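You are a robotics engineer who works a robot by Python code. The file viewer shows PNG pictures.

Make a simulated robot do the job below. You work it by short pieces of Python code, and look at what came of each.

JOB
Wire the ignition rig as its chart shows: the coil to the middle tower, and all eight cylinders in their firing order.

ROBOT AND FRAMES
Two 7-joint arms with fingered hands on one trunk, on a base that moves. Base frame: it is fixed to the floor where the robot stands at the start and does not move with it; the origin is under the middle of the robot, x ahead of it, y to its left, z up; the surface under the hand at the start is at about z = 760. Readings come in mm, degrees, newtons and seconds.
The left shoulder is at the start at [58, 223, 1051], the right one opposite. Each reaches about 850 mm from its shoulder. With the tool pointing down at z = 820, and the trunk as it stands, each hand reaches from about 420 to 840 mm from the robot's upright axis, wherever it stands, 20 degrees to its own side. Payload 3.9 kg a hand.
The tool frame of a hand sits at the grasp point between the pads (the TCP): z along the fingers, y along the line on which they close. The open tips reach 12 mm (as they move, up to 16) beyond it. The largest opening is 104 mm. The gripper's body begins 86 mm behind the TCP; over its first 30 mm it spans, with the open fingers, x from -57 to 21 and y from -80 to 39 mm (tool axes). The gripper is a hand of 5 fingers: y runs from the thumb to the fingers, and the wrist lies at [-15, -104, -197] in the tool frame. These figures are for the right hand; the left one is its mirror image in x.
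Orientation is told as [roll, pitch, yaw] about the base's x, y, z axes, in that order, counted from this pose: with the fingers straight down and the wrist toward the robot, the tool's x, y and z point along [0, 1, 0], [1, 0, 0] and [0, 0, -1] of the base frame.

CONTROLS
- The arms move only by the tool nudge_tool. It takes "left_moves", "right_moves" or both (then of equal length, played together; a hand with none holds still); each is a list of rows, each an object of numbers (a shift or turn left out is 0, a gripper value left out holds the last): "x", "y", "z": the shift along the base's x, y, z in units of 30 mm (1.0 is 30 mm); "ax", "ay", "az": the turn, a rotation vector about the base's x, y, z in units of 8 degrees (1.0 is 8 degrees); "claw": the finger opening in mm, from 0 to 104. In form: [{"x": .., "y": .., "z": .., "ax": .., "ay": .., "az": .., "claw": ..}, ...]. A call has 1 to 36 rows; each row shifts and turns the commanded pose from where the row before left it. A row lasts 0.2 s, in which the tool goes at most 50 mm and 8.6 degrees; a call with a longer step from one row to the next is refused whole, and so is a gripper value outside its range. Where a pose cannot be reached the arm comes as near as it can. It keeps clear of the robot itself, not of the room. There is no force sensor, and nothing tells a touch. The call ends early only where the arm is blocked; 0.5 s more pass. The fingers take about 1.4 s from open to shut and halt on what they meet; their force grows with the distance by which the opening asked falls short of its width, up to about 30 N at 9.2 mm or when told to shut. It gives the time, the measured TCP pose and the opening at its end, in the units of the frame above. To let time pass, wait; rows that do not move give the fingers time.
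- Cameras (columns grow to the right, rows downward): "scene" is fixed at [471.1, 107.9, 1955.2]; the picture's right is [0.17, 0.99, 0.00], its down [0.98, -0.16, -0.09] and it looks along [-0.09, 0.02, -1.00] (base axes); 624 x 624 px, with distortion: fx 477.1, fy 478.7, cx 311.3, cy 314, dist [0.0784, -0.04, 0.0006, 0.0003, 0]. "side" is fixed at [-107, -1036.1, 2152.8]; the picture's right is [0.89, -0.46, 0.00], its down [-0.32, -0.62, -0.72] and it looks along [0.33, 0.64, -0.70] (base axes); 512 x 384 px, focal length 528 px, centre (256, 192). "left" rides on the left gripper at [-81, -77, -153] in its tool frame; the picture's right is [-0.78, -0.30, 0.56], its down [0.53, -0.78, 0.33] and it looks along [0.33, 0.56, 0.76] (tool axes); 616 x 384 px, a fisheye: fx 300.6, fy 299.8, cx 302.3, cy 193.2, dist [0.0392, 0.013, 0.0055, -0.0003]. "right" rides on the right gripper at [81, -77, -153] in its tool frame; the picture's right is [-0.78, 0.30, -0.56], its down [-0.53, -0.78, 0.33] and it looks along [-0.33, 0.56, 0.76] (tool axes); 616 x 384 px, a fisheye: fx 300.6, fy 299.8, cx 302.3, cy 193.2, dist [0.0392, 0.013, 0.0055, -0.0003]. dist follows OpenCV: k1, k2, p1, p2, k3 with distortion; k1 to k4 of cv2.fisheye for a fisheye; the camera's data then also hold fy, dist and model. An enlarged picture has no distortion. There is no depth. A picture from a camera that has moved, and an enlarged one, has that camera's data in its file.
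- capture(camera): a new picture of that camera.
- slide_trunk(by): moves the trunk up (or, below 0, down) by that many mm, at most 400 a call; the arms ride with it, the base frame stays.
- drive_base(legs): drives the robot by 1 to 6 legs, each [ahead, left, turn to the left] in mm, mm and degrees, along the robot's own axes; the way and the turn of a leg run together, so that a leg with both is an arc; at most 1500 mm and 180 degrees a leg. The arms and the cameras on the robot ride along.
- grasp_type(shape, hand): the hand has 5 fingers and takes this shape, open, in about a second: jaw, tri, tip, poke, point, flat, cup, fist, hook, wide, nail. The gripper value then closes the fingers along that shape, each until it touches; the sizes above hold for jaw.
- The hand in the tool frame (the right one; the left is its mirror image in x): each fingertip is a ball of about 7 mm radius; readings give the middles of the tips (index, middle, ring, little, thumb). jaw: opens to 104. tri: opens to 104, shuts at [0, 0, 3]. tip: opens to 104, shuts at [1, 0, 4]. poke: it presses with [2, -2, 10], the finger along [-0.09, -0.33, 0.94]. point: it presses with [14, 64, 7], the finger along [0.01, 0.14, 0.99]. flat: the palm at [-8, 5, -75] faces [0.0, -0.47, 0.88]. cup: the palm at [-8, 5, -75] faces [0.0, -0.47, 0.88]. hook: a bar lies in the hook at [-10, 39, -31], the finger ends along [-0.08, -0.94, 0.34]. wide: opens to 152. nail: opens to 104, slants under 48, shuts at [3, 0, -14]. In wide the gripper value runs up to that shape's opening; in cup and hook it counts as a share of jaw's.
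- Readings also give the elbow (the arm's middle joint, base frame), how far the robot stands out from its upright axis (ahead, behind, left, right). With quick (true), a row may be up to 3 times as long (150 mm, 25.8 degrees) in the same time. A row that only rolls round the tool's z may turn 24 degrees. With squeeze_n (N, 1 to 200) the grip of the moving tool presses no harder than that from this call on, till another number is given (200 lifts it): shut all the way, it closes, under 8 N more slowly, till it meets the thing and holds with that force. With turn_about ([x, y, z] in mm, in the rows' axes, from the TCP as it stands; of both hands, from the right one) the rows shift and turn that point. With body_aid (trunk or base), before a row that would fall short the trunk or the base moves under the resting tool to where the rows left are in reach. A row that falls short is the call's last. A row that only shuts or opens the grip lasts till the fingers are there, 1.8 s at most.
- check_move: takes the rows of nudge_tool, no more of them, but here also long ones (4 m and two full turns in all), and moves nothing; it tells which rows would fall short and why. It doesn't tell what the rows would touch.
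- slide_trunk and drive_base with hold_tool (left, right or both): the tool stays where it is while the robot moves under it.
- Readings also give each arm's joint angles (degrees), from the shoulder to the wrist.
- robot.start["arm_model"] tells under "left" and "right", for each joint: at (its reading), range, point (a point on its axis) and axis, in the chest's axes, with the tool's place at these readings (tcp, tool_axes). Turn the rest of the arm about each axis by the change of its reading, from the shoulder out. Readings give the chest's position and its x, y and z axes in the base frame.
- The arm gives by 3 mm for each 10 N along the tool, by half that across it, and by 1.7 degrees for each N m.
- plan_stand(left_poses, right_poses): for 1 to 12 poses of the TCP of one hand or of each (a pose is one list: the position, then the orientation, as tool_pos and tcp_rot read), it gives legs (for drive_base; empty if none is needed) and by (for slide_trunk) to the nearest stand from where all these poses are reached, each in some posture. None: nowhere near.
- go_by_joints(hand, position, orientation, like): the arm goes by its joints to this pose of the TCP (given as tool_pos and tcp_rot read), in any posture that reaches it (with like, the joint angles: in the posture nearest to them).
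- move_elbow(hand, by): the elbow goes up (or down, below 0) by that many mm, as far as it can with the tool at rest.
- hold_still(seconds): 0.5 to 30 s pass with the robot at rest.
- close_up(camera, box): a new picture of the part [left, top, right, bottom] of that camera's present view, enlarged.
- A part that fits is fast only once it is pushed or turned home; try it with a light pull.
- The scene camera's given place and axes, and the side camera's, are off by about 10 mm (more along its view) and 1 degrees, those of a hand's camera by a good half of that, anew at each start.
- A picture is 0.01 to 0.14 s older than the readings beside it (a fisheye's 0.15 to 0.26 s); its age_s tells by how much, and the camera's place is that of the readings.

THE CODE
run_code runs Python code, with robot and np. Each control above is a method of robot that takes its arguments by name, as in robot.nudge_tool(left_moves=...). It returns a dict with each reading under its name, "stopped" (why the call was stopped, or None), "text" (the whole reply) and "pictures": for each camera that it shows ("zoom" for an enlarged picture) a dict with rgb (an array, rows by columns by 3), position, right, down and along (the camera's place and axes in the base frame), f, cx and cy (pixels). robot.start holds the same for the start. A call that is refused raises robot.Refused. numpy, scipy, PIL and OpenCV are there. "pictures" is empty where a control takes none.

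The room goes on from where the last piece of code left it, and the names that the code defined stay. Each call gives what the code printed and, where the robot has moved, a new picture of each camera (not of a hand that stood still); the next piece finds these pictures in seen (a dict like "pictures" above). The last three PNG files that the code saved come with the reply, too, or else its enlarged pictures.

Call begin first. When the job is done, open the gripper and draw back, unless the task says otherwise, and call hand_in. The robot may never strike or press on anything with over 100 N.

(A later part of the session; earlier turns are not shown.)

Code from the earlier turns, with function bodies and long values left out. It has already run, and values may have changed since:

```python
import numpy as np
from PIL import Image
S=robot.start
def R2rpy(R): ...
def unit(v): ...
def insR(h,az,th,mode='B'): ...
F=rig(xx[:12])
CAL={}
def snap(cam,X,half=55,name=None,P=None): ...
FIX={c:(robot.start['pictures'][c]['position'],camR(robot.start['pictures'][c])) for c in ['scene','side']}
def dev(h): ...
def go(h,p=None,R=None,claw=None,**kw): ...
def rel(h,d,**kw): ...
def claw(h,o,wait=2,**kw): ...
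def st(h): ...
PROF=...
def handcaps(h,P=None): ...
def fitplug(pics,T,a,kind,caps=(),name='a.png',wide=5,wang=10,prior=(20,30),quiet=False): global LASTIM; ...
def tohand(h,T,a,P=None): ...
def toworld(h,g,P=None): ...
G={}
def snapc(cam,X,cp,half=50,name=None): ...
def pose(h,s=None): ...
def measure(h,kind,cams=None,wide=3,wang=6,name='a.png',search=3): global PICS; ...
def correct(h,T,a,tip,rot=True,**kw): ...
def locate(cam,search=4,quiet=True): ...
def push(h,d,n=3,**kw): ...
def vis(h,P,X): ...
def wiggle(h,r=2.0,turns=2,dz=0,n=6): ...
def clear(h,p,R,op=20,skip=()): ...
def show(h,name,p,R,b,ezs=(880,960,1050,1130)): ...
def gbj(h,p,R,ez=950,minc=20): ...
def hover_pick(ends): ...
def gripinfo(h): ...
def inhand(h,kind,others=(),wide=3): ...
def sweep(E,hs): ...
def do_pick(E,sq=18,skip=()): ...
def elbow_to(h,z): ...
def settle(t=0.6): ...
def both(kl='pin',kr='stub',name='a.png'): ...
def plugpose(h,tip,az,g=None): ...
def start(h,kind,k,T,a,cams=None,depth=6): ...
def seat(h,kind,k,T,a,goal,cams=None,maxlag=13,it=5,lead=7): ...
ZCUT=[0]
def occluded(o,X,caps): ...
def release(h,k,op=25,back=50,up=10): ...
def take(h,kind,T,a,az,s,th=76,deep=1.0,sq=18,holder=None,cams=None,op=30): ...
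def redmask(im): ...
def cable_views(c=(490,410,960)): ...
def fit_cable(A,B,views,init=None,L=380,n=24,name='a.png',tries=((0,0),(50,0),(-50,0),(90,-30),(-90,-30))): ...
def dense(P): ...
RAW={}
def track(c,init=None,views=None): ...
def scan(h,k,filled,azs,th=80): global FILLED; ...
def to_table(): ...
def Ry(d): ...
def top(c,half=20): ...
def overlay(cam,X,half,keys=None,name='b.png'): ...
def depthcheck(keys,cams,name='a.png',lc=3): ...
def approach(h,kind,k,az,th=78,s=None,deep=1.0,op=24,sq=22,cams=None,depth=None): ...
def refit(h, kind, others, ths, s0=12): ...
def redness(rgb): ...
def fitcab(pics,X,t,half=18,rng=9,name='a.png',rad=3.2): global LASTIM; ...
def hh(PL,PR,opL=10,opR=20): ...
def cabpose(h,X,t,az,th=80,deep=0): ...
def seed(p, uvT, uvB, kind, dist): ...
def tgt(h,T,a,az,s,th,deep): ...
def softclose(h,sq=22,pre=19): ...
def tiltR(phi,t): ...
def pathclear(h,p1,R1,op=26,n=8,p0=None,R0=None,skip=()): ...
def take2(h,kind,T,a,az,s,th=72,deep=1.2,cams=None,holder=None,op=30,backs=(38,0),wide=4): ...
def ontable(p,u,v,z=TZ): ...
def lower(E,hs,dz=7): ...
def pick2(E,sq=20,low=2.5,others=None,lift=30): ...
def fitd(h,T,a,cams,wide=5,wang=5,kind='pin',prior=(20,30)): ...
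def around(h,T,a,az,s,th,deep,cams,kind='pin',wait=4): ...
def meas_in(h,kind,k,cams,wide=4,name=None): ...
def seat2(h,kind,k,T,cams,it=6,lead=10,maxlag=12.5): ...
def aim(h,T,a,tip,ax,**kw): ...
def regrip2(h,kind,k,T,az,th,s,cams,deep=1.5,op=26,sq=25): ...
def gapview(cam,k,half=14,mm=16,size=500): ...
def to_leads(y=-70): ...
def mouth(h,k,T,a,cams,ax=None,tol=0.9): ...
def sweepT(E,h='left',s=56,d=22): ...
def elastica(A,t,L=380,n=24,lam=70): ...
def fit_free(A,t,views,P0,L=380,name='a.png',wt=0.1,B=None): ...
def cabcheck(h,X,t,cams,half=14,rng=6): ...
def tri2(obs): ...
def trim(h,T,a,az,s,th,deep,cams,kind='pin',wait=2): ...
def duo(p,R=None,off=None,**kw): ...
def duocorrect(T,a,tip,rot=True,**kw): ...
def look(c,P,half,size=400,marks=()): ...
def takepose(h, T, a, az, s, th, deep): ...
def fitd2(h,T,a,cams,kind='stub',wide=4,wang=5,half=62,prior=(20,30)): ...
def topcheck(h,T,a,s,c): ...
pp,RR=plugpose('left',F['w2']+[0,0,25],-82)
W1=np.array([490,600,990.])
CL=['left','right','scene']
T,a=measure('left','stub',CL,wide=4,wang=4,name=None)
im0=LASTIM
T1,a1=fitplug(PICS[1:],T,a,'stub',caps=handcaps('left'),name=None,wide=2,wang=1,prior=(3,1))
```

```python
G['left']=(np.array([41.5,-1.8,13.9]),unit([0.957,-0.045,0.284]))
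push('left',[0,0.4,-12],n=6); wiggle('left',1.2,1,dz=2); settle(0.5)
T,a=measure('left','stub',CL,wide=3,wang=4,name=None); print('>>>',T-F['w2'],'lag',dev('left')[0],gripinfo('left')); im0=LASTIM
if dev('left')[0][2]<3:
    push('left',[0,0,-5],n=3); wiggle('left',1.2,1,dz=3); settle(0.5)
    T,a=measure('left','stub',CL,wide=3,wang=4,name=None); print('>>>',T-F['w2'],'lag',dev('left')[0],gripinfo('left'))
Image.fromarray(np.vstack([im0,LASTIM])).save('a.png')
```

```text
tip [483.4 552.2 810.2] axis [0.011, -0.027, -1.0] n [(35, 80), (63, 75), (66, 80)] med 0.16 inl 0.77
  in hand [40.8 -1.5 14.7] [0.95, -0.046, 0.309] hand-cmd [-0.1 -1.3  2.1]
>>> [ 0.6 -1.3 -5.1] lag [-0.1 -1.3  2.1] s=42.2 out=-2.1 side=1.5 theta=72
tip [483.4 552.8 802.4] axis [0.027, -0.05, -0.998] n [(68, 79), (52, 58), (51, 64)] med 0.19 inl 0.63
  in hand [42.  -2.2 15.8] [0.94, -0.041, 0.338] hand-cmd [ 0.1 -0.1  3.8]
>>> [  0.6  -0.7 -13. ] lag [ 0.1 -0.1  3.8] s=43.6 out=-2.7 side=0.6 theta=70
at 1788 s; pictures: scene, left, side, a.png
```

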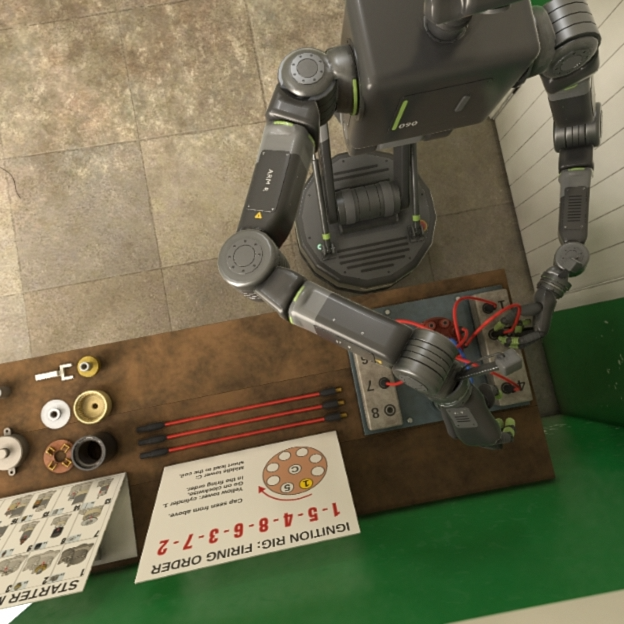

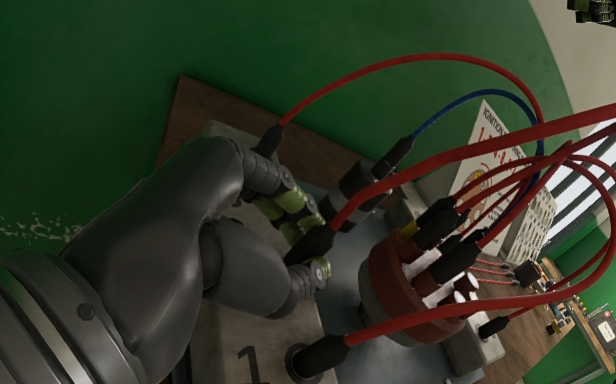

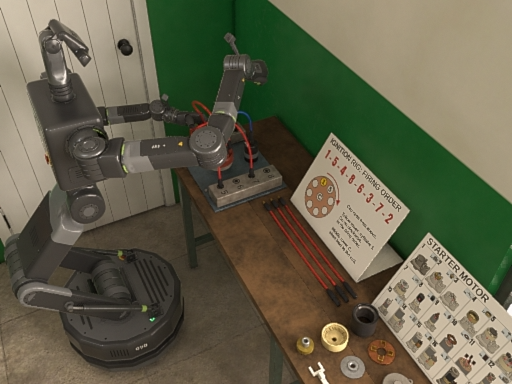

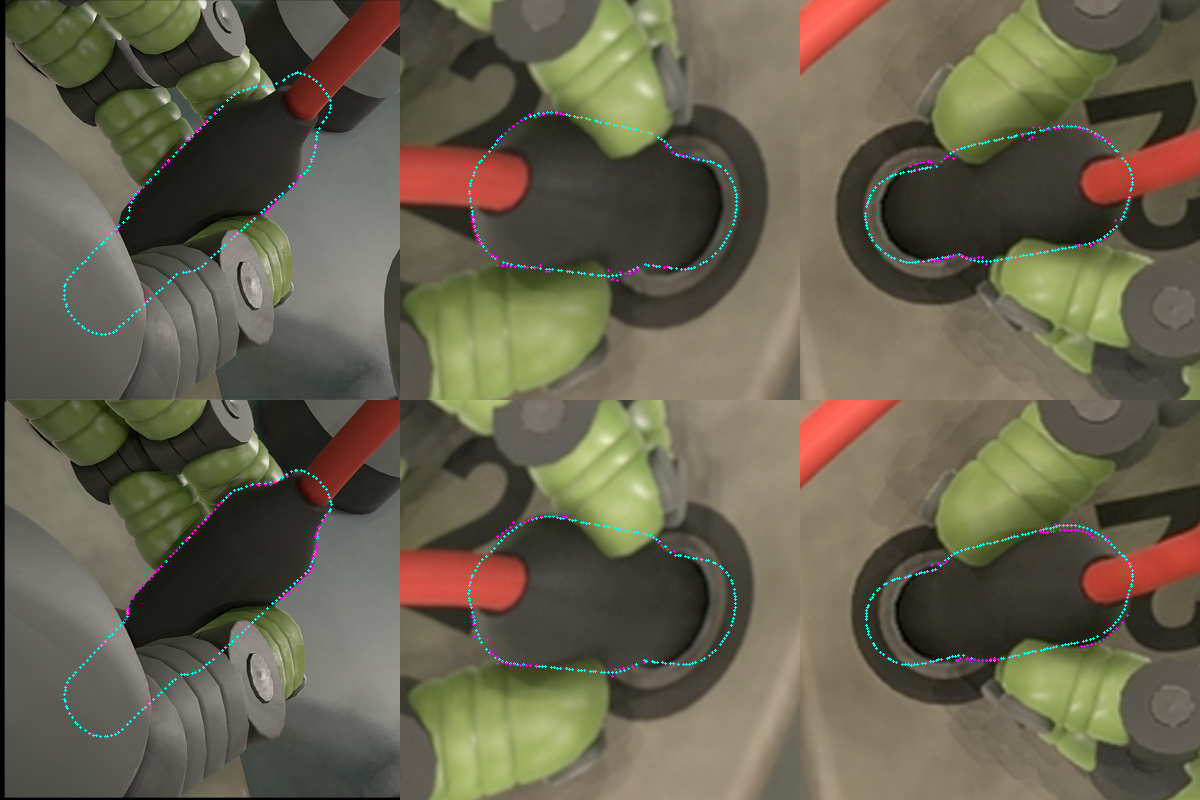

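```python
push('left',[0.5,-0.8,-3],n=3); wiggle('left',1.5,1,dz=2); settle(0.5)
T,a=meas_in('left','stub','w2',CL)
T,a=regrip2('left','stub','w2',T,-84,68,50.5,CL,deep=1.0,op=25,sq=28)
T,a=seat2('left','stub','w2',T,CL,it=4,lead=10,maxlag=11.5)
```

```text
>>> depth 14.4 xy [ 0.3 -0.2] score 0.54 hand z 30.8 lag [-0.3  2.4  7.8] open 14.2 s=44.1 out=-1.5 side=1.2 theta=70
left opening 23.8 [-8.4, 17.0, 4.1] [-0.2, -19.8, 2.4]
before close s=49.9 out=1.3 side=-1.1 theta=68
left opening 11.3 [-9.0, 12.2, 3.9] [0.2, -12.8, 3.1]
>>> depth 12.9 xy [0.7 0.7] score 0.43 hand z 36.8 lag [ 1.2 -0.5  0.4] open 10.5 s=48.3 out=-2.1 side=-0.1 theta=65
>>> depth 18.3 xy [0.1 0.4] score 0.43 hand z 30.9 lag [ 0.3 -0.5  8.5] open 10.1 s=47.8 out=-1.1 side=0.8 theta=66
>>> depth 12.6 xy [ 2.1 -1.6] score 0.22 hand z 29.5 lag [ 2.7 -1.5 15.1] open 9.4 s=40.8 out=1.4 side=-0.6 theta=68
>>> depth 18.0 xy [ 0.1 -0.6] score 0.52 hand z 30.1 lag [ 0.8 -1.8  1.6] open 9.1 s=46.8 out=-1.5 side=0.2 theta=66
NOT CONFIRMED
at 1810 s; pictures: scene, left, side, b.png
```

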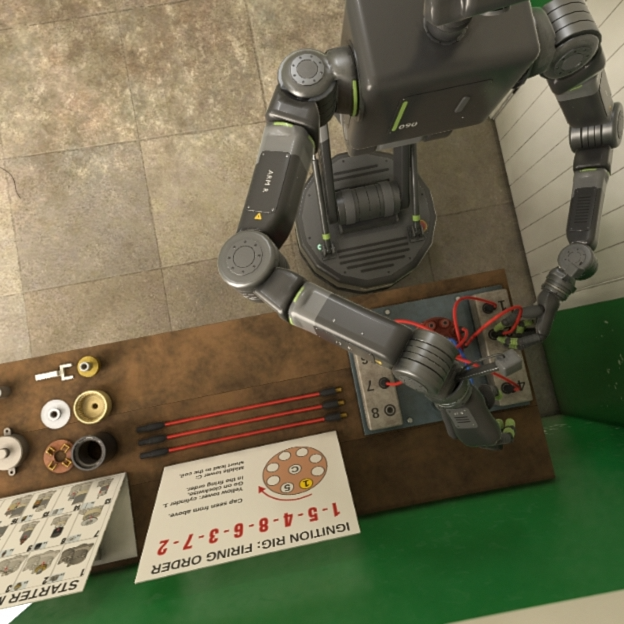

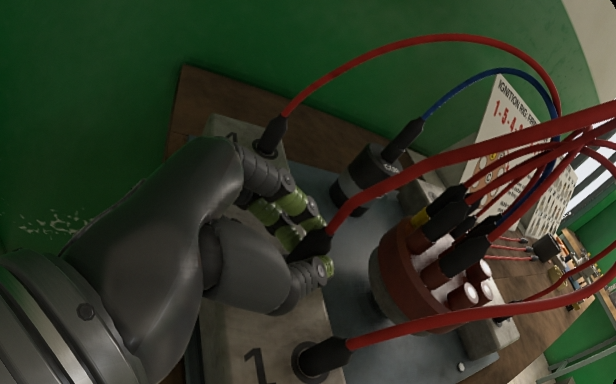

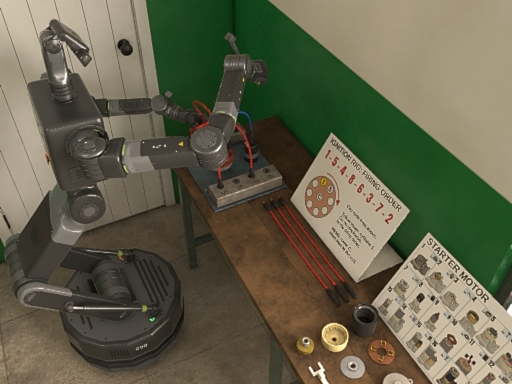

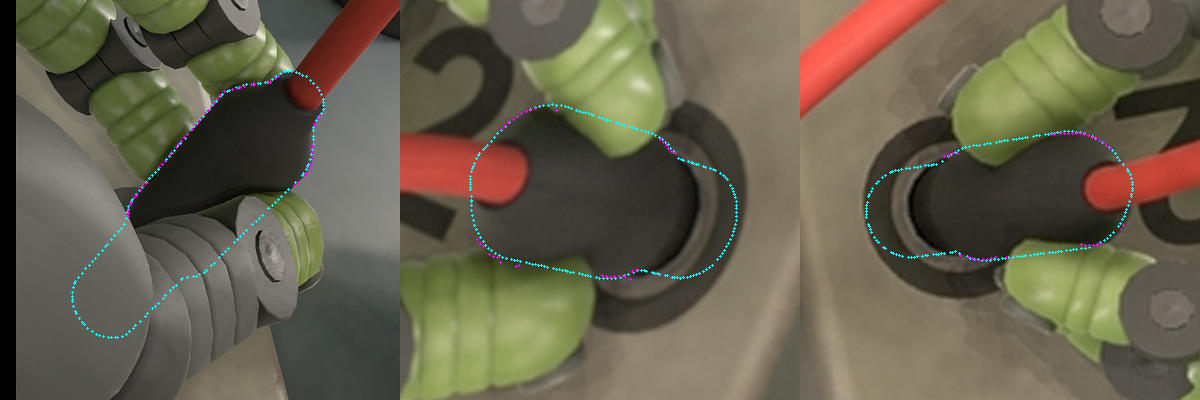

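```python
claw('left',25,wait=2); settle(0.5)
Tm,am=measure('left','stub',CL,wide=3,wang=4,name=None); print('free',Tm-F['w2'],np.round(am,3).tolist()); im0=LASTIM
T,a=regrip2('left','stub','w2',F['w2']-[0,0,18],-84,72,46.5,CL,deep=2.0,op=25,sq=28)
Image.fromarray(np.vstack([im0,LASTIM])).save('a.png'); st('left')
```

```text
left opening 24.0 [-8.1, 18.7, 4.1] [0.8, -20.1, 2.6]
tip [482.8 552.5 800. ] axis [-0.003, -0.024, -1.0] n [(38, 96), (84, 97), (83, 107)] med 0.1 inl 0.9
  in hand [41.2 -0.  22.2] [0.918, -0.008, 0.397] hand-cmd [-1.  -0.7  2.7]
free [  0.   -1.1 -15.3] [-0.003, -0.024, -1.0]
left opening 24.0 [-8.1, 18.7, 4.1] [0.8, -20.1, 2.6]
before close s=47.1 out=0.9 side=-0.9 theta=71
left opening 9.7 [-6.1, 11.7, 4.6] [-0.2, -14.0, 3.4]
>>> depth 12.9 xy [ 0.6 -0.5] score 0.35 hand z 29.2 lag [2.  4.2 2.8] open 8.8 s=40.9 out=0.4 side=-1.5 theta=71
left cmd [483.5 552.8 841.8] [-72.   0.   6.] dev [2.  4.2 2.8] [ 1.1 -0.7 -0.2] open 8.8 tips [-4.5, 11.2, 5.2] [-0.2, -14.0, 3.4] q [14, 36, -23, 93, 96, -30, 15] elb [72, 824, 908]
at 1820 s; pictures: scene, left, side, a.png
```

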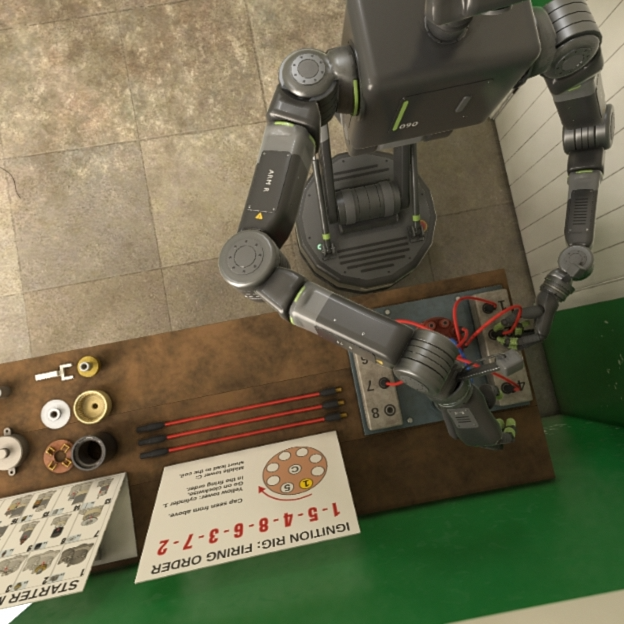

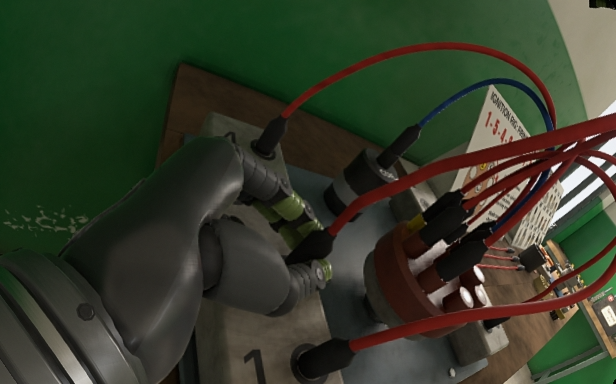

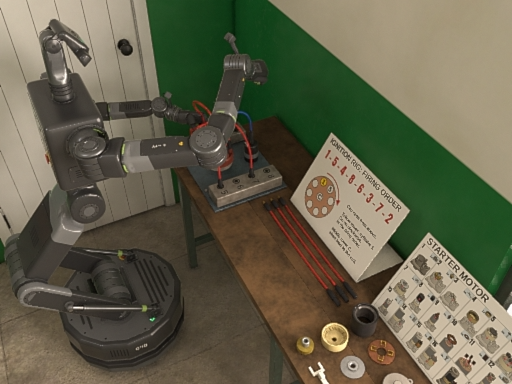

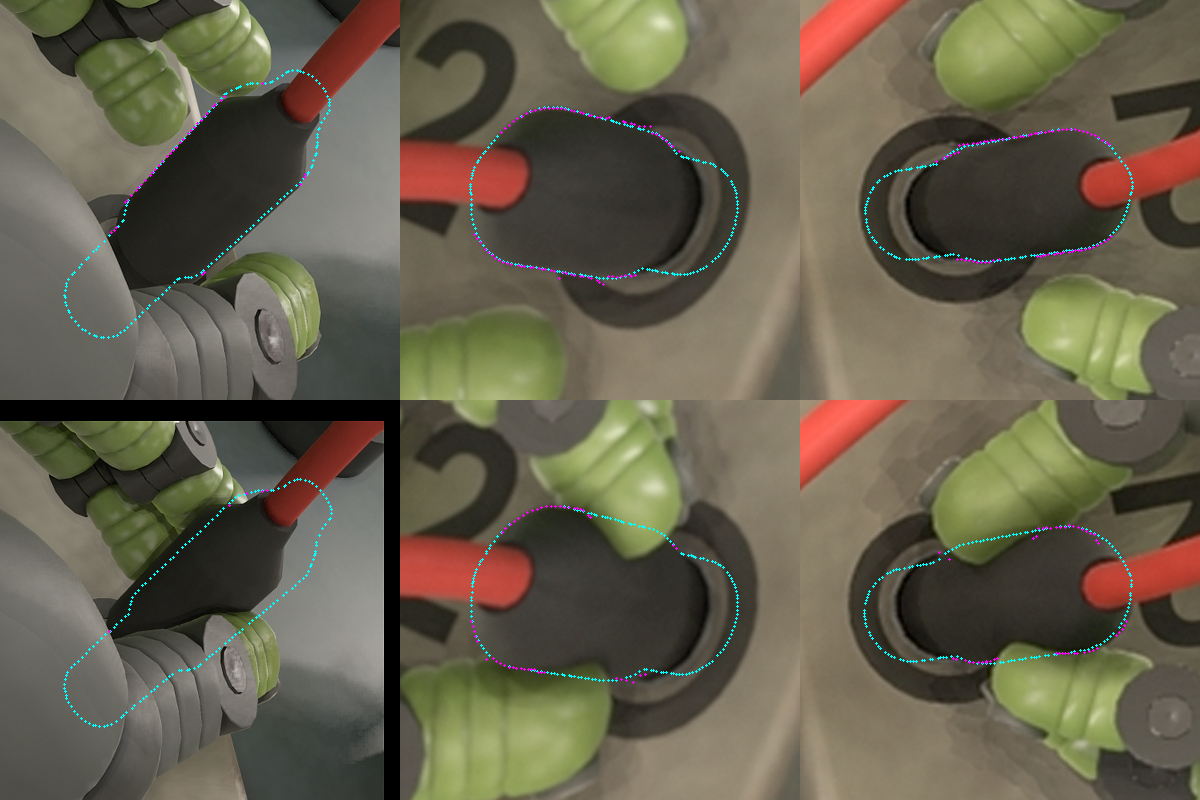

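```python
c=locate('left',3,quiet=False); c=locate('right',3,quiet=False)
G['left']=(np.array([40,-1,14.]),unit([0.95,0,0.31]))
inhand('left','stub',wide=6); inhand('left','stub',wide=3); Image.fromarray(LASTIM).save('a.png')
print(toworld('left',G['left'])[0]-F['w2'],toworld('left',G['left'])[1],S['left_fingertips'])
```

```text
left no rings
right rings ['w3', 'w8'] shift [0.04, 0.43, -0.33, 0.02, -0.04, 0.05] max e 0.02
  in hand left [41.6 -2.8 17.8] [0.915, 0.007, 0.402] s=43.8 out=-3.7 side=-2.1 theta=66
  in hand left [41.4 -2.9 17.7] [0.915, 0.008, 0.404] s=43.6 out=-3.8 side=-2.2 theta=66
[  0.8   0.  -15.7] [ 0.  -0.1 -1. ] [[-4.5, 11.2, 5.2], [9.0, 11.1, 3.4], [24.8, -6.5, -64.3], [36.6, -5.5, -66.6], [-0.2, -14.0, 3.4]]
at 1820 s; pictures: a.png
```

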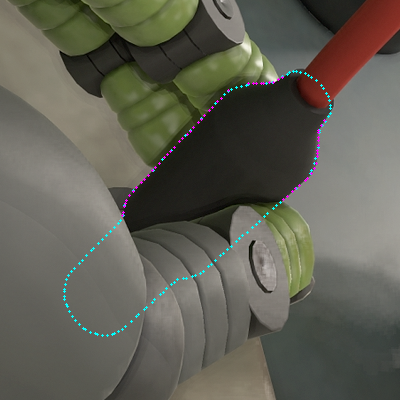

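```python
def mono(h,kind,T,a,wide=4,prior=(6,3)):
    P=pose(h); c=T-a*(PROF[kind]['L']+12); z=snap(h,c,52)
    T,a=fitplug([z],T,a,kind,caps=handcaps(h,P),name=None,wide=wide,wang=4,prior=prior,quiet=True)
    T,a=fitplug([z],T,a,kind,caps=handcaps(h,P),name=None,wide=2,wang=2,prior=prior,quiet=True); G[h]=tohand(h,T,a,P); return T,a
def regrip3(h,kind,k,depth,az,th,s,deep=0.5,op=25,sq=28):
    lag=dev(h)[0][2]
    if lag>2: push(h,[0,0,lag-1],n=3)
    claw(h,op,wait=1); v=np.array([0,0,-1.]); T=F[k]-[0,0,depth]
    p,R=tgt(h,T,v,az,s,th,deep); go(h,p+[0,0,1],R,step=4,dstep=3); settle(0.5)
    for i in range(3):
        T,a=mono(h,kind,T,v); g=T-a*s; e=tgt(h,g+v*s,v,az,s,th,deep)[0]-pose(h)[0]
        print('  open:',gripinfo(h),'plug',T-F[k],np.round(a,2).tolist(),'need',e,'dev',dev(h)[0])
        if np.linalg.norm(e)<1.1 or i==2: break
        push(h,e*0.9,n=2); settle(0.5)
    im=LASTIM; claw(h,0,squeeze_n=12,wait=1); claw(h,0,squeeze_n=sq,wait=1); settle(0.5)
    T,a=mono(h,kind,T,a,prior=(4,5)); print('  shut:',gripinfo(h),'plug',T-F[k],np.round(a,2).tolist(),'dev',dev(h)); Image.fromarray(np.hstack([im,LASTIM])).save('a.png'); return T,a
T,a=regrip3('left','stub','w2',15.7,-86,65,47.5,deep=0.3)
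```

```text
left opening 24.2 [-9.3, 19.5, 3.9] [0.1, -20.5, 3.2]
  open: s=48.3 out=-3.7 side=-1.5 theta=61 plug [ -0.3  -0.2 -15. ] [0.04, -0.07, -1.0] need [-1.7  3.3 -1.2] dev [-0.4 -0.1  0.7]
  open: s=48.0 out=-1.6 side=-0.1 theta=61 plug [ -0.4   1.1 -14.8] [0.03, -0.06, -1.0] need [-0.1  1.3 -0.8] dev [-0.2 -0.   1.7]
  open: s=47.0 out=-0.7 side=0.0 theta=61 plug [ -0.   -0.1 -14.8] [0.03, -0.07, -1.0] need [-0.   0.4  0.3] dev [ 0.  -1.5  1.2]
left opening 11.8 [-8.8, 13.7, 4.2] [-0.1, -13.4, 3.1]
left opening 10.1 [-8.6, 12.9, 3.6] [0.8, -11.7, 2.1]
  shut: s=46.6 out=-0.8 side=-0.2 theta=61 plug [ -0.3   0.1 -14.7] [0.03, -0.06, -1.0] dev (array([-0.1, -1.6,  0.9]), array([ 0. , -0.2, -0.1]))
at 1829 s; pictures: scene, left, side, a.png
```

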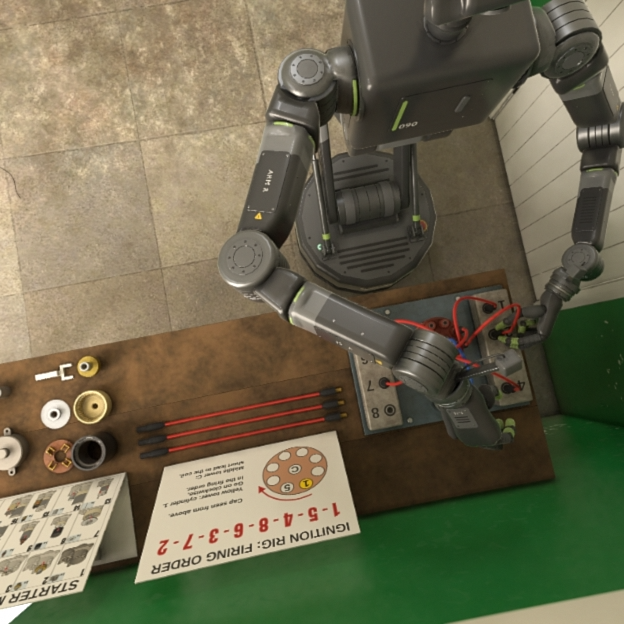

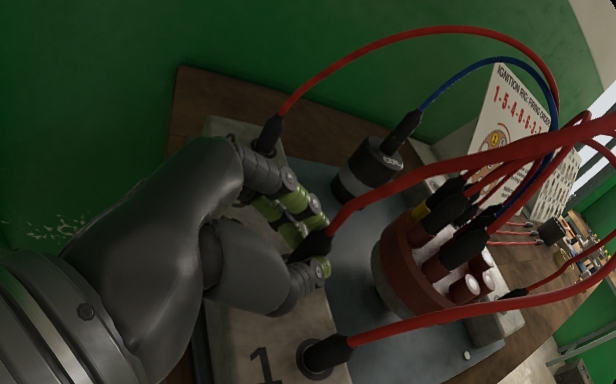

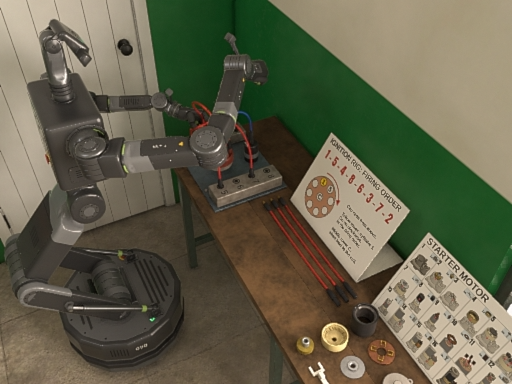

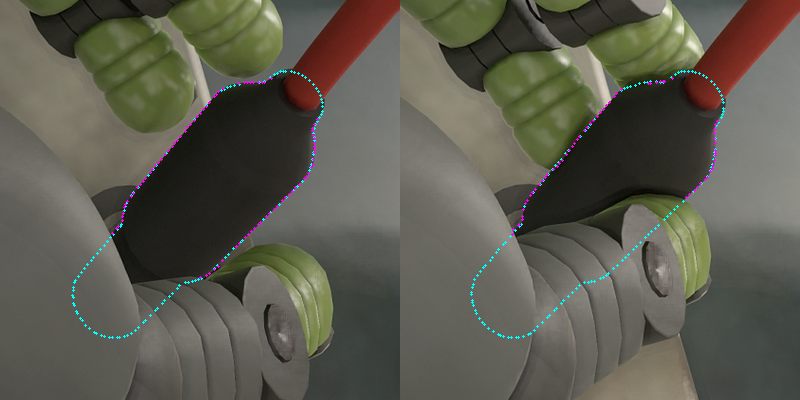

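```python
def press(h,kind,k,T,a,dz,lat=(0,0),r=2.0,turns=2):
    push(h,[lat[0],lat[1],-dz*0.5],n=3); wiggle(h,r,turns,dz=dz*0.5); settle(0.5)
    T,a=mono(h,kind,*toworld(h,G[h]),wide=5,prior=(4,5)); print('>>> plug',T-F[k],np.round(a,2).tolist(),gripinfo(h),'hand z %.1f'%(pose(h)[0][2]-F[k][2]),'dev',*dev(h),'open',S[h+'_opening']); return T,a
ims=[]
T,a=press('left','stub','w2',T,a,8,lat=(0.8,-1.5)); ims.append(LASTIM)
T,a=press('left','stub','w2',T,a,min(6,13-dev('left')[0][2])); ims.append(LASTIM)
Image.fromarray(np.hstack(ims)).save('a.png')
```

```text
>>> plug [ -0.6  -0.2 -16.5] [0.01, -0.04, -1.0] s=47.2 out=0.0 side=-0.2 theta=62 hand z 32.2 dev [ 0.1 -0.6  7.8] [ 0.3 -0.8 -0.1] open 4.6
>>> plug [  0.5  -0.2 -16.9] [0.01, -0.04, -1.0] s=46.6 out=0.8 side=-0.2 theta=63 hand z 31.2 dev [ 0.8  0.2 12. ] [ 0.1 -1.1  0. ] open 3.8
at 1837 s; pictures: scene, left, side, a.png
```

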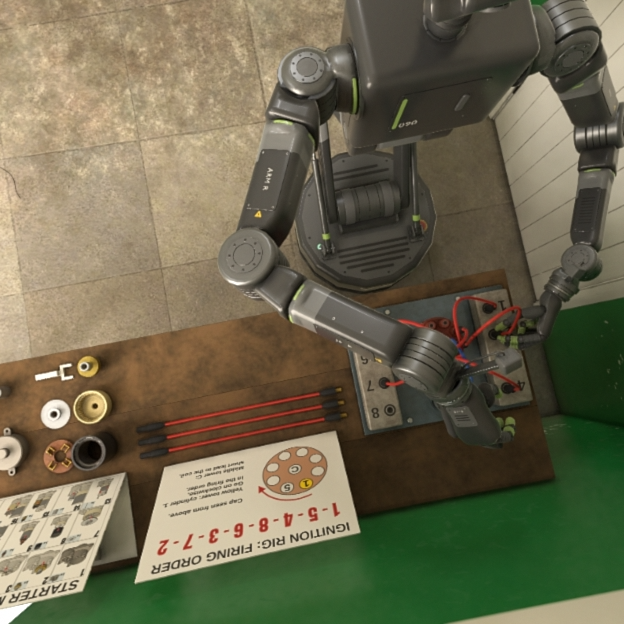

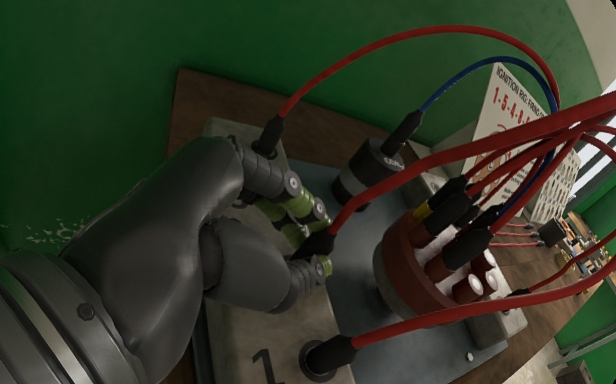

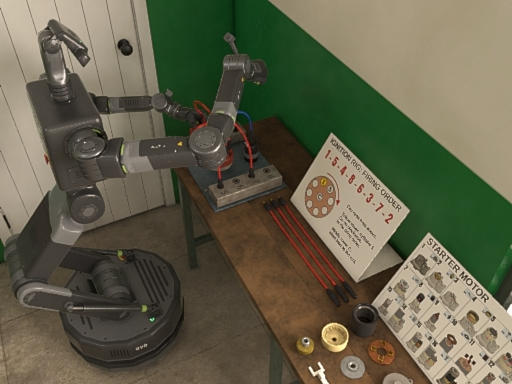

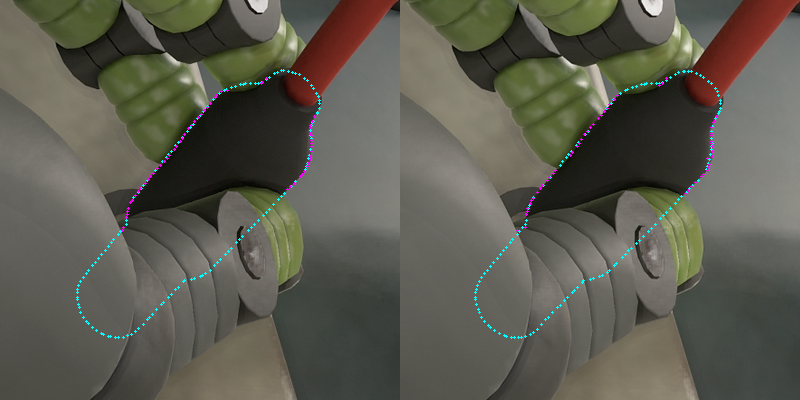

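```python
def top_tilt(k,kind='stub',cams=('right','scene'),depth=17):
    cps={c:(locate(c,3) if c in CAL else FIX[c]) for c in cams}; T=F[k]-[0,0,depth]
    pics=[snapc(c,T+[0,0,40],cps[c],40) for c in cams]
    T,a=fitplug(pics,T,np.array([0,0,-1.]),kind,caps=handcaps('left'),name=None,wide=2,wang=4,prior=(0.5,30)); print('top: tip',T-F[k],'axis',np.round(a,3).tolist(),'boot top offset',(T-a*60-F[k])[:2]); return T,a
top_tilt('w2'); im0=LASTIM
push('left',[0,0,4],n=2); settle(0.5); top_tilt('w2'); st('left')
Image.fromarray(np.vstack([im0,LASTIM])).save('a.png')
```

```text
tip [482.7 550.9 801.8] axis [-0.033, -0.002, -0.999] n [(44, 67), (50, 70)] med 0.08 inl 0.82
top: tip [ -0.1  -2.6 -13.6] axis [-0.033, -0.002, -0.999] boot top offset [ 1.9 -2.5]
tip [482.9 551.  802.1] axis [-0.027, 0.006, -1.0] n [(54, 89), (47, 73)] med 0.07 inl 0.83
top: tip [  0.1  -2.5 -13.3] axis [-0.027, 0.006, -1.0] boot top offset [ 1.7 -2.8]
left cmd [482.8 559.2 838.6] [-65.   0.   4.] dev [1.1 0.5 7.8] [ 0.1 -0.6  0. ] open 3.5 tips [-12.5, 8.8, 4.2] [-0.3, -12.9, 2.8] q [18, 40, -28, 95, 89, -30, 23] elb [84, 844, 927]
at 1839 s; pictures: scene, side, a.png
```

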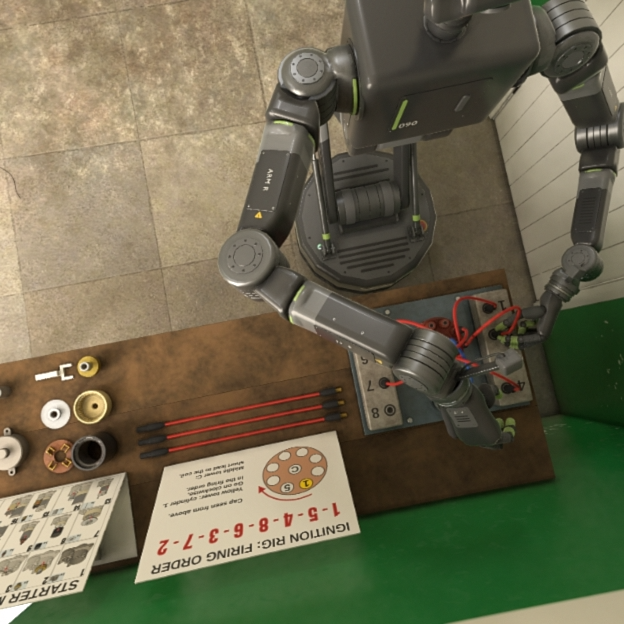

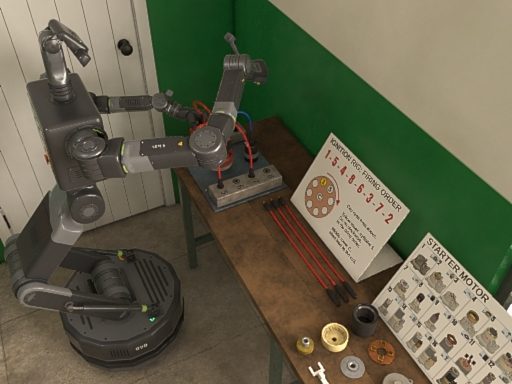

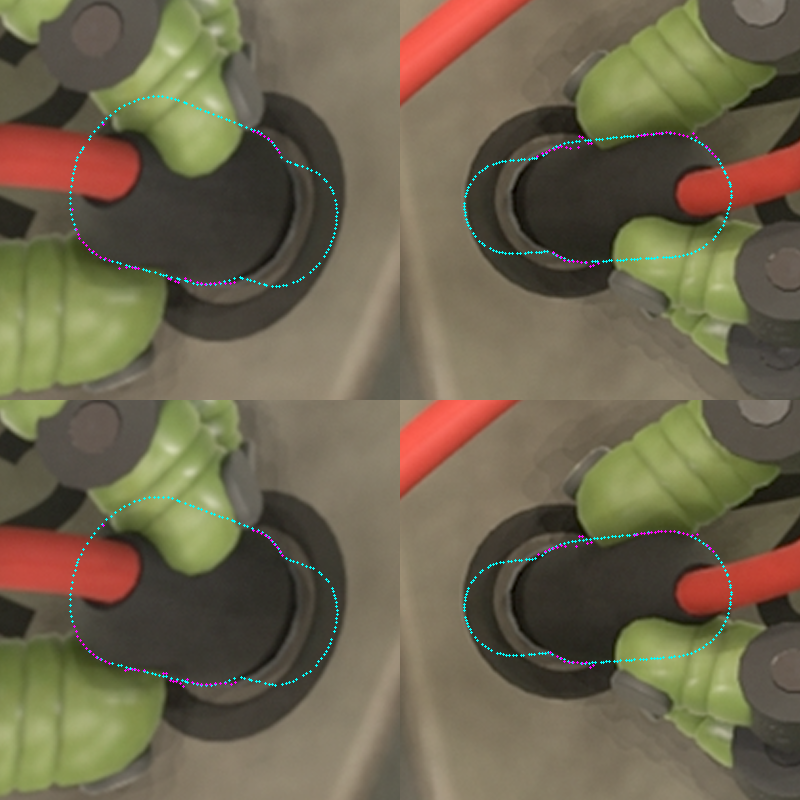

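```python
def zz(h,k): return 'hand z %.1f lag %s'%(pose(h)[0][2]-F[k][2],np.round(dev(h)[0],1).tolist())
push('left',[-2,0,0],n=2); wiggle('left',2.5,2,dz=4.5,n=8); settle(0.5); print(zz('left','w2'))
wiggle('left',3.5,2,dz=0,n=8); settle(0.5); print(zz('left','w2'))
top_tilt('w2',depth=20); im0=LASTIM
T,a=mono('left','stub',*toworld('left',G['left']),wide=5,prior=(4,5)); print(T-F['w2'],a,gripinfo('left'))
Image.fromarray(np.hstack([im0,LASTIM])).save('a.png')
```

```text
hand z 27.8 lag [3.6, 0.5, 9.1]
hand z 27.3 lag [3.3, 0.3, 8.6]
tip [482.8 550.3 795.3] axis [-0.023, -0.01, -1.0] n [(54, 78), (57, 79)] med 0.08 inl 0.85
top: tip [  0.   -3.2 -20. ] axis [-0.023, -0.01, -1.0] boot top offset [ 1.4 -2.6]
[  0.4   0.1 -25.1] [ 0. -0. -1.] s=50.9 out=0.0 side=-0.6 theta=62
at 1848 s; pictures: scene, left, side, a.png
```

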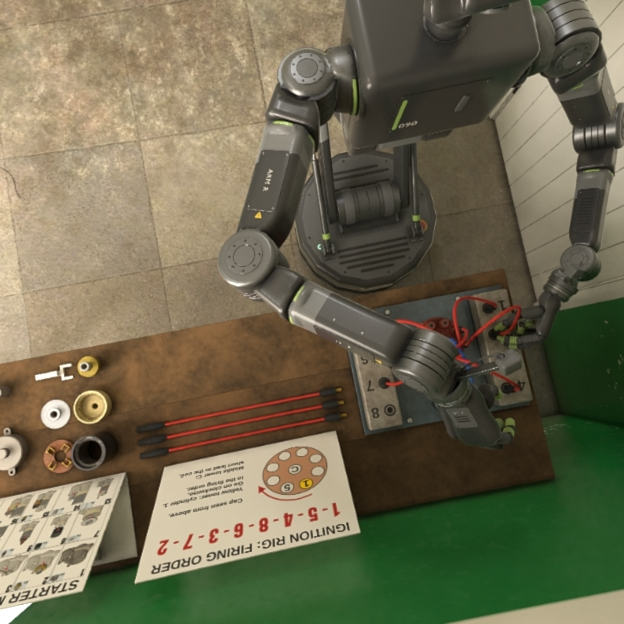

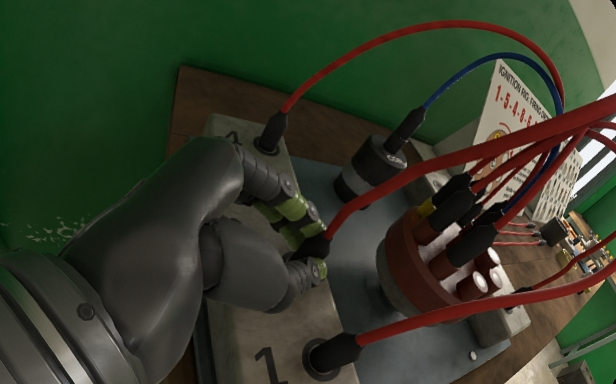

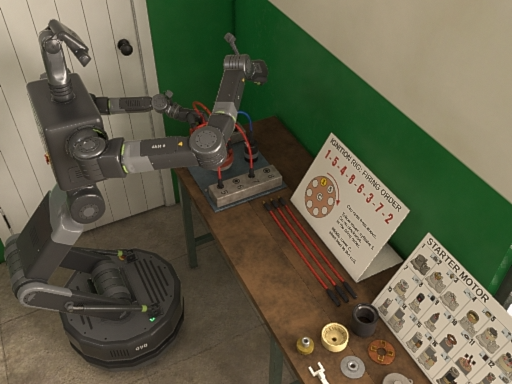

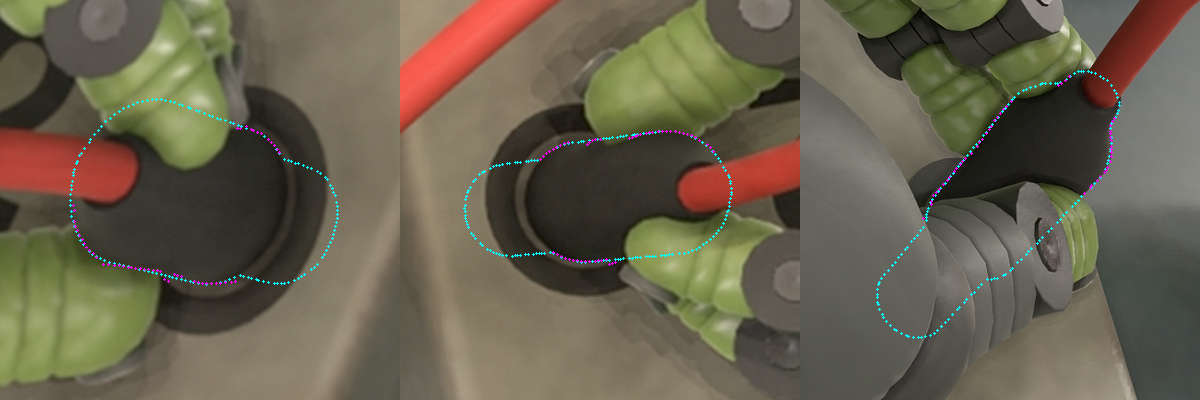

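```python
push('left',[1.5,0,0],n=2); wiggle('left',2.2,2,dz=3,n=8); settle(0.5); print(zz('left','w2'))
T,a=mono('left','stub',*toworld('left',G['left']),wide=3,prior=(4,5)); print(T-F['w2'],a,gripinfo('left'))
push('left',[0,0,dev('left')[0][2]-1],n=3); settle(0.5)
release('left','w2',op=26,back=55,up=15); ZCUT[0]=0
R1=insR('left',-82,100); W=[[484,690,838],[420,690,838]]
print(pathclear('left',W[0],R1,26))
go('left',[484,680,870],insR('left',-82,88),step=12,tol=10); ims=[]
for p,k in zip(W,('w2','w1')):
    go('left',p,R1,step=12,tol=10); settle(0.5); ims.append(gapview('left',k))
Image.fromarray(np.hstack(ims)).save('a.png'); st('left')
```

```text
hand z 26.5 lag [0.4, 0.8, 10.8]
[  0.2   0.1 -25.7] [ 0. -0. -1.] s=50.8 out=0.4 side=-1.0 theta=62
left opening 27.9 [-8.8, 19.9, 4.3] [0.2, -21.4, 2.6]
('headL', 27.5)
w2 elev 14 dist 314
w1 elev 14 dist 315
left cmd [420. 690. 838.] [-100.    0.    8.] dev [-0.4 -0.8  2.8] [ 0.4 -0.1 -0.1] open 28.0 tips [-8.8, 19.9, 4.3] [0.2, -21.4, 2.6] q [1, 28, 5, 74, 136, -61, -15] elb [11, 794, 884]
at 1864 s; pictures: scene, left, side, a.png
```

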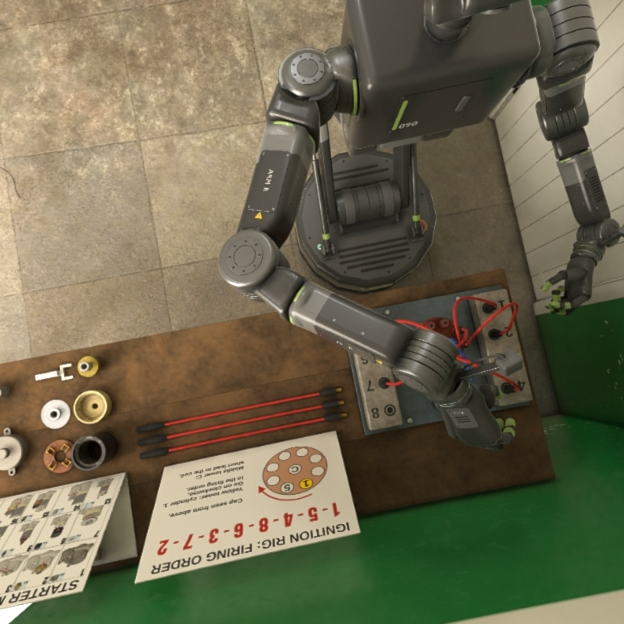

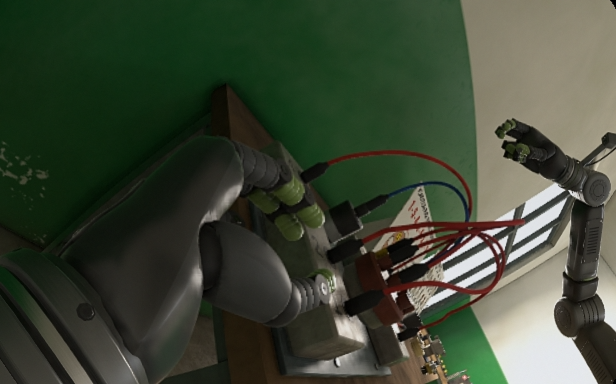

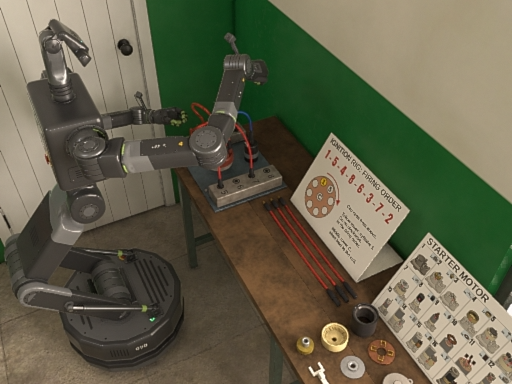

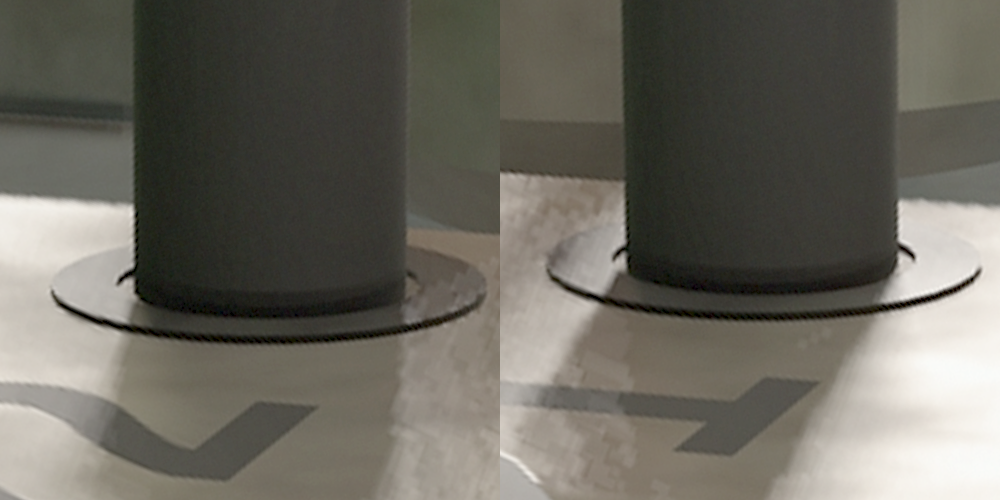

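```python
go('left',[470,690,960],insR('left',-90,75),step=15,tol=10)
go('right',[470,250,1130],insR('right',90,50),step=20,tol=10); settle(0.5)
V=cable_views((480,450,960))
track(2,views=V); im2=np.array(Image.open('a.png'))
track(1,init=RAW[1],views=V)
Image.fromarray(im2).save('b.png')
scan('right','t3',[],[165,172,180,187,195,202,210],th=78)
for b in [(-40,450,0),(-80,520,0),(-120,480,0),(-120,560,0),(-60,520,-20),(-100,600,-20),(-100,680,-35)]:
    print(b)
    for az in (10,20): show('right','t3 %d'%az,F['t3']+[0,0,18],insR('right',az,76),b,(880,960,1040))
    show('left','hold',F['t3']+[60,130,280],insR('left',-90,40),b,(980,1060))
```

```text
[[491, 452, 910], [465, 468, 956], [464, 461, 1005], [441, 482, 1034], [429, 522, 1020], [436, 544, 983], [457, 549, 944], [475, 554, 902], [483, 554, 856]] 435
[[514, 430, 910], [499, 419, 953], [465, 417, 988], [426, 413, 1003], [401, 434, 978], [396, 467, 950], [404, 502, 924], [415, 535, 896], [419, 553, 856]] 404
right t3 [] 165:t7 4/cab1 -3 | 172:t6 4/cab1 1 | 180:t6 4/cab1 7 | 187:t6 4/cab1 12 | 195:t6 3/cab7 17 | 202:t6 3/cab7 19 | 210:t6 4/cabb 19
(-40, 450, 0)
right t3 10 [28, 6, -69, 99, -54, -103, 162] e0 m10 el[130, 214, 880] | [41, 9, -83, 99, -40, -113, 172] e1 m0 el[186, 198, 918] | [41, 9, -84, 99, -39, -113, 172] e2 m0 el[189, 198, 920]
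right t3 20 [26, 13, -69, 105, -52, -93, 161] e0 m11 el[121, 177, 880] | [42, 16, -86, 105, -38, -105, 172] e1 m0 el[186, 159, 926] | [42, 16, -86, 106, -38, -105, 172] e2 m0 el[189, 159, 928]
left hold [60, 2, 1, 101, 36, -112, 39] e0 m3 el[267, 692, 1015] | [66, 29, -25, 101, 62, -89, 59] e0 m26 el[247, 829, 1060]
(-80, 520, 0)
right t3 10 [25, 14, -59, 102, -52, -92, 160] e0 m12 el[77, 238, 880] | [40, 20, -77, 102, -38, -104, 172] e1 m0 el[139, 208, 927] | [41, 20, -77, 102, -37, -104, 172] e2 m0 el[141, 208, 929]
right t3 20 [22, 20, -56, 107, -49, -80, 158] e0 m14 el[58, 206, 880] | [40, 27, -78, 107, -36, -93, 172] e0 m0 el[130, 171, 936] | [41, 27, -78, 108, -36, -94, 172] e2 m0 el[132, 170, 939]
left hold [63, -6, -3, 91, 27, -104, 39] e1 m11 el[234, 715, 1032] | [69, 14, -25, 91, 50, -90, 56] e0 m25 el[239, 819, 1060]
(-120, 480, 0)
right t3 10 [27, 4, -54, 90, -55, -86, 159] e0 m13 el[51, 255, 880] | [43, 12, -75, 90, -37, -100, 172] e0 m0 el[119, 215, 930] | [44, 12, -76, 90, -36, -100, 172] e2 m0 el[121, 214, 932]
right t3 20 [26, 11, -54, 96, -50, -77, 157] e0 m15 el[44, 216, 880] | [44, 19, -77, 96, -34, -91, 172] e0 m0 el[116, 176, 939] | [45, 19, -78, 97, -33, -91, 172] e2 m0 el[118, 175, 941]
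left hold [67, -1, -1, 81, 31, -99, 33] e1 m16 el[204, 701, 1052] | [69, 8, -13, 80, 43, -93, 41] e0 m22 el[204, 751, 1060]
(-120, 560, 0)
right t3 10 [24, 15, -49, 99, -50, -82, 158] e0 m14 el[33, 269, 880] | [40, 24, -71, 99, -35, -95, 172] e0 m0 el[96, 225, 935] | [41, 24, -72, 99, -35, -95, 172] e2 m0 el[98, 224, 937]
right t3 20 [21, 20, -46, 104, -46, -70, 155] e0 m17 el[13, 241, 880] | [40, 31, -72, 104, -34, -84, 172] e0 m0 el[84, 190, 945] | [40, 31, -73, 104, -33, -85, 172] e2 m0 el[87, 188, 948]
left hold [68, -10, -4, 78, 24, -95, 37] e1 m13 el[201, 732, 1057] | [69, -5, -11, 78, 30, -93, 42] e0 m18 el[206, 757, 1060]
(-60, 520, -20)
right t3 10 [28, 1, -68, 93, -52, -81, 158] e0 m14 el[31, 271, 880] | [46, 4, -87, 93, -35, -95, 172] e0 m0 el[96, 225, 935] | [46, 5, -88, 93, -34, -95, 172] e2 m0 el[99, 224, 937]
right t3 20 [28, 7, -67, 98, -47, -71, 155] e0 m17 el[18, 237, 880] | [48, 11, -89, 98, -33, -85, 172] e0 m0 el[89, 187, 944] | [48, 11, -90, 98, -32, -86, 172] e2 m0 el[91, 186, 947]
left hold [55, 18, 5, 114, 37, -115, 52] e0 m0 el[315, 733, 1000] | [59, 46, -18, 114, 60, -92, 73] e0 m23 el[307, 873, 1060]
(-100, 600, -20)
right t3 10 [27, 5, -55, 91, -49, -68, 154] e0 m18 el[-19, 324, 880] | [47, 13, -81, 91, -33, -83, 172] e0 m0 el[44, 257, 945] | [48, 13, -82, 91, -32, -84, 172] e2 m0 el[46, 256, 948]
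right t3 20 [26, 10, -53, 95, -43, -57, 150] e0 m22 el[-34, 297, 880] | [48, 19, -82, 95, -31, -72, 172] e0 m0 el[31, 224, 956] | [49, 20, -83, 95, -30, -72, 172] e2 m0 el[33, 223, 959]
left hold [60, 4, 2, 102, 21, -109, 45] e0 m6 el[273, 730, 1014] | [66, 31, -25, 102, 48, -92, 70] e0 m23 el[298, 869, 1060]
(-100, 680, -35)
right t3 10 [26, -4, -46, 82, -47, -46, 143] e0 m19 el[-68, 436, 880] | [51, 8, -83, 82, -30, -66, 172] e0 m0 el[-19, 324, 960] | [52, 8, -84, 82, -29, -66, 172] e2 m0 el[-17, 322, 964]
right t3 20 [27, 0, -44, 84, -35, -36, 134] e0 m23 el[-79, 412, 880] | [51, 13, -80, 84, -30, -52, 169] e0 m3 el[-39, 304, 960] | [54, 14, -84, 84, -28, -54, 172] e1 m0 el[-31, 295, 974]
left hold [58, 9, 6, 109, 14, -113, 50] e0 m2 el[303, 738, 1005] | [62, 39, -22, 109, 44, -96, 80] e0 m19 el[352, 889, 1060]
at 1870 s; pictures: scene, right, left, side, a.png, b.png
```

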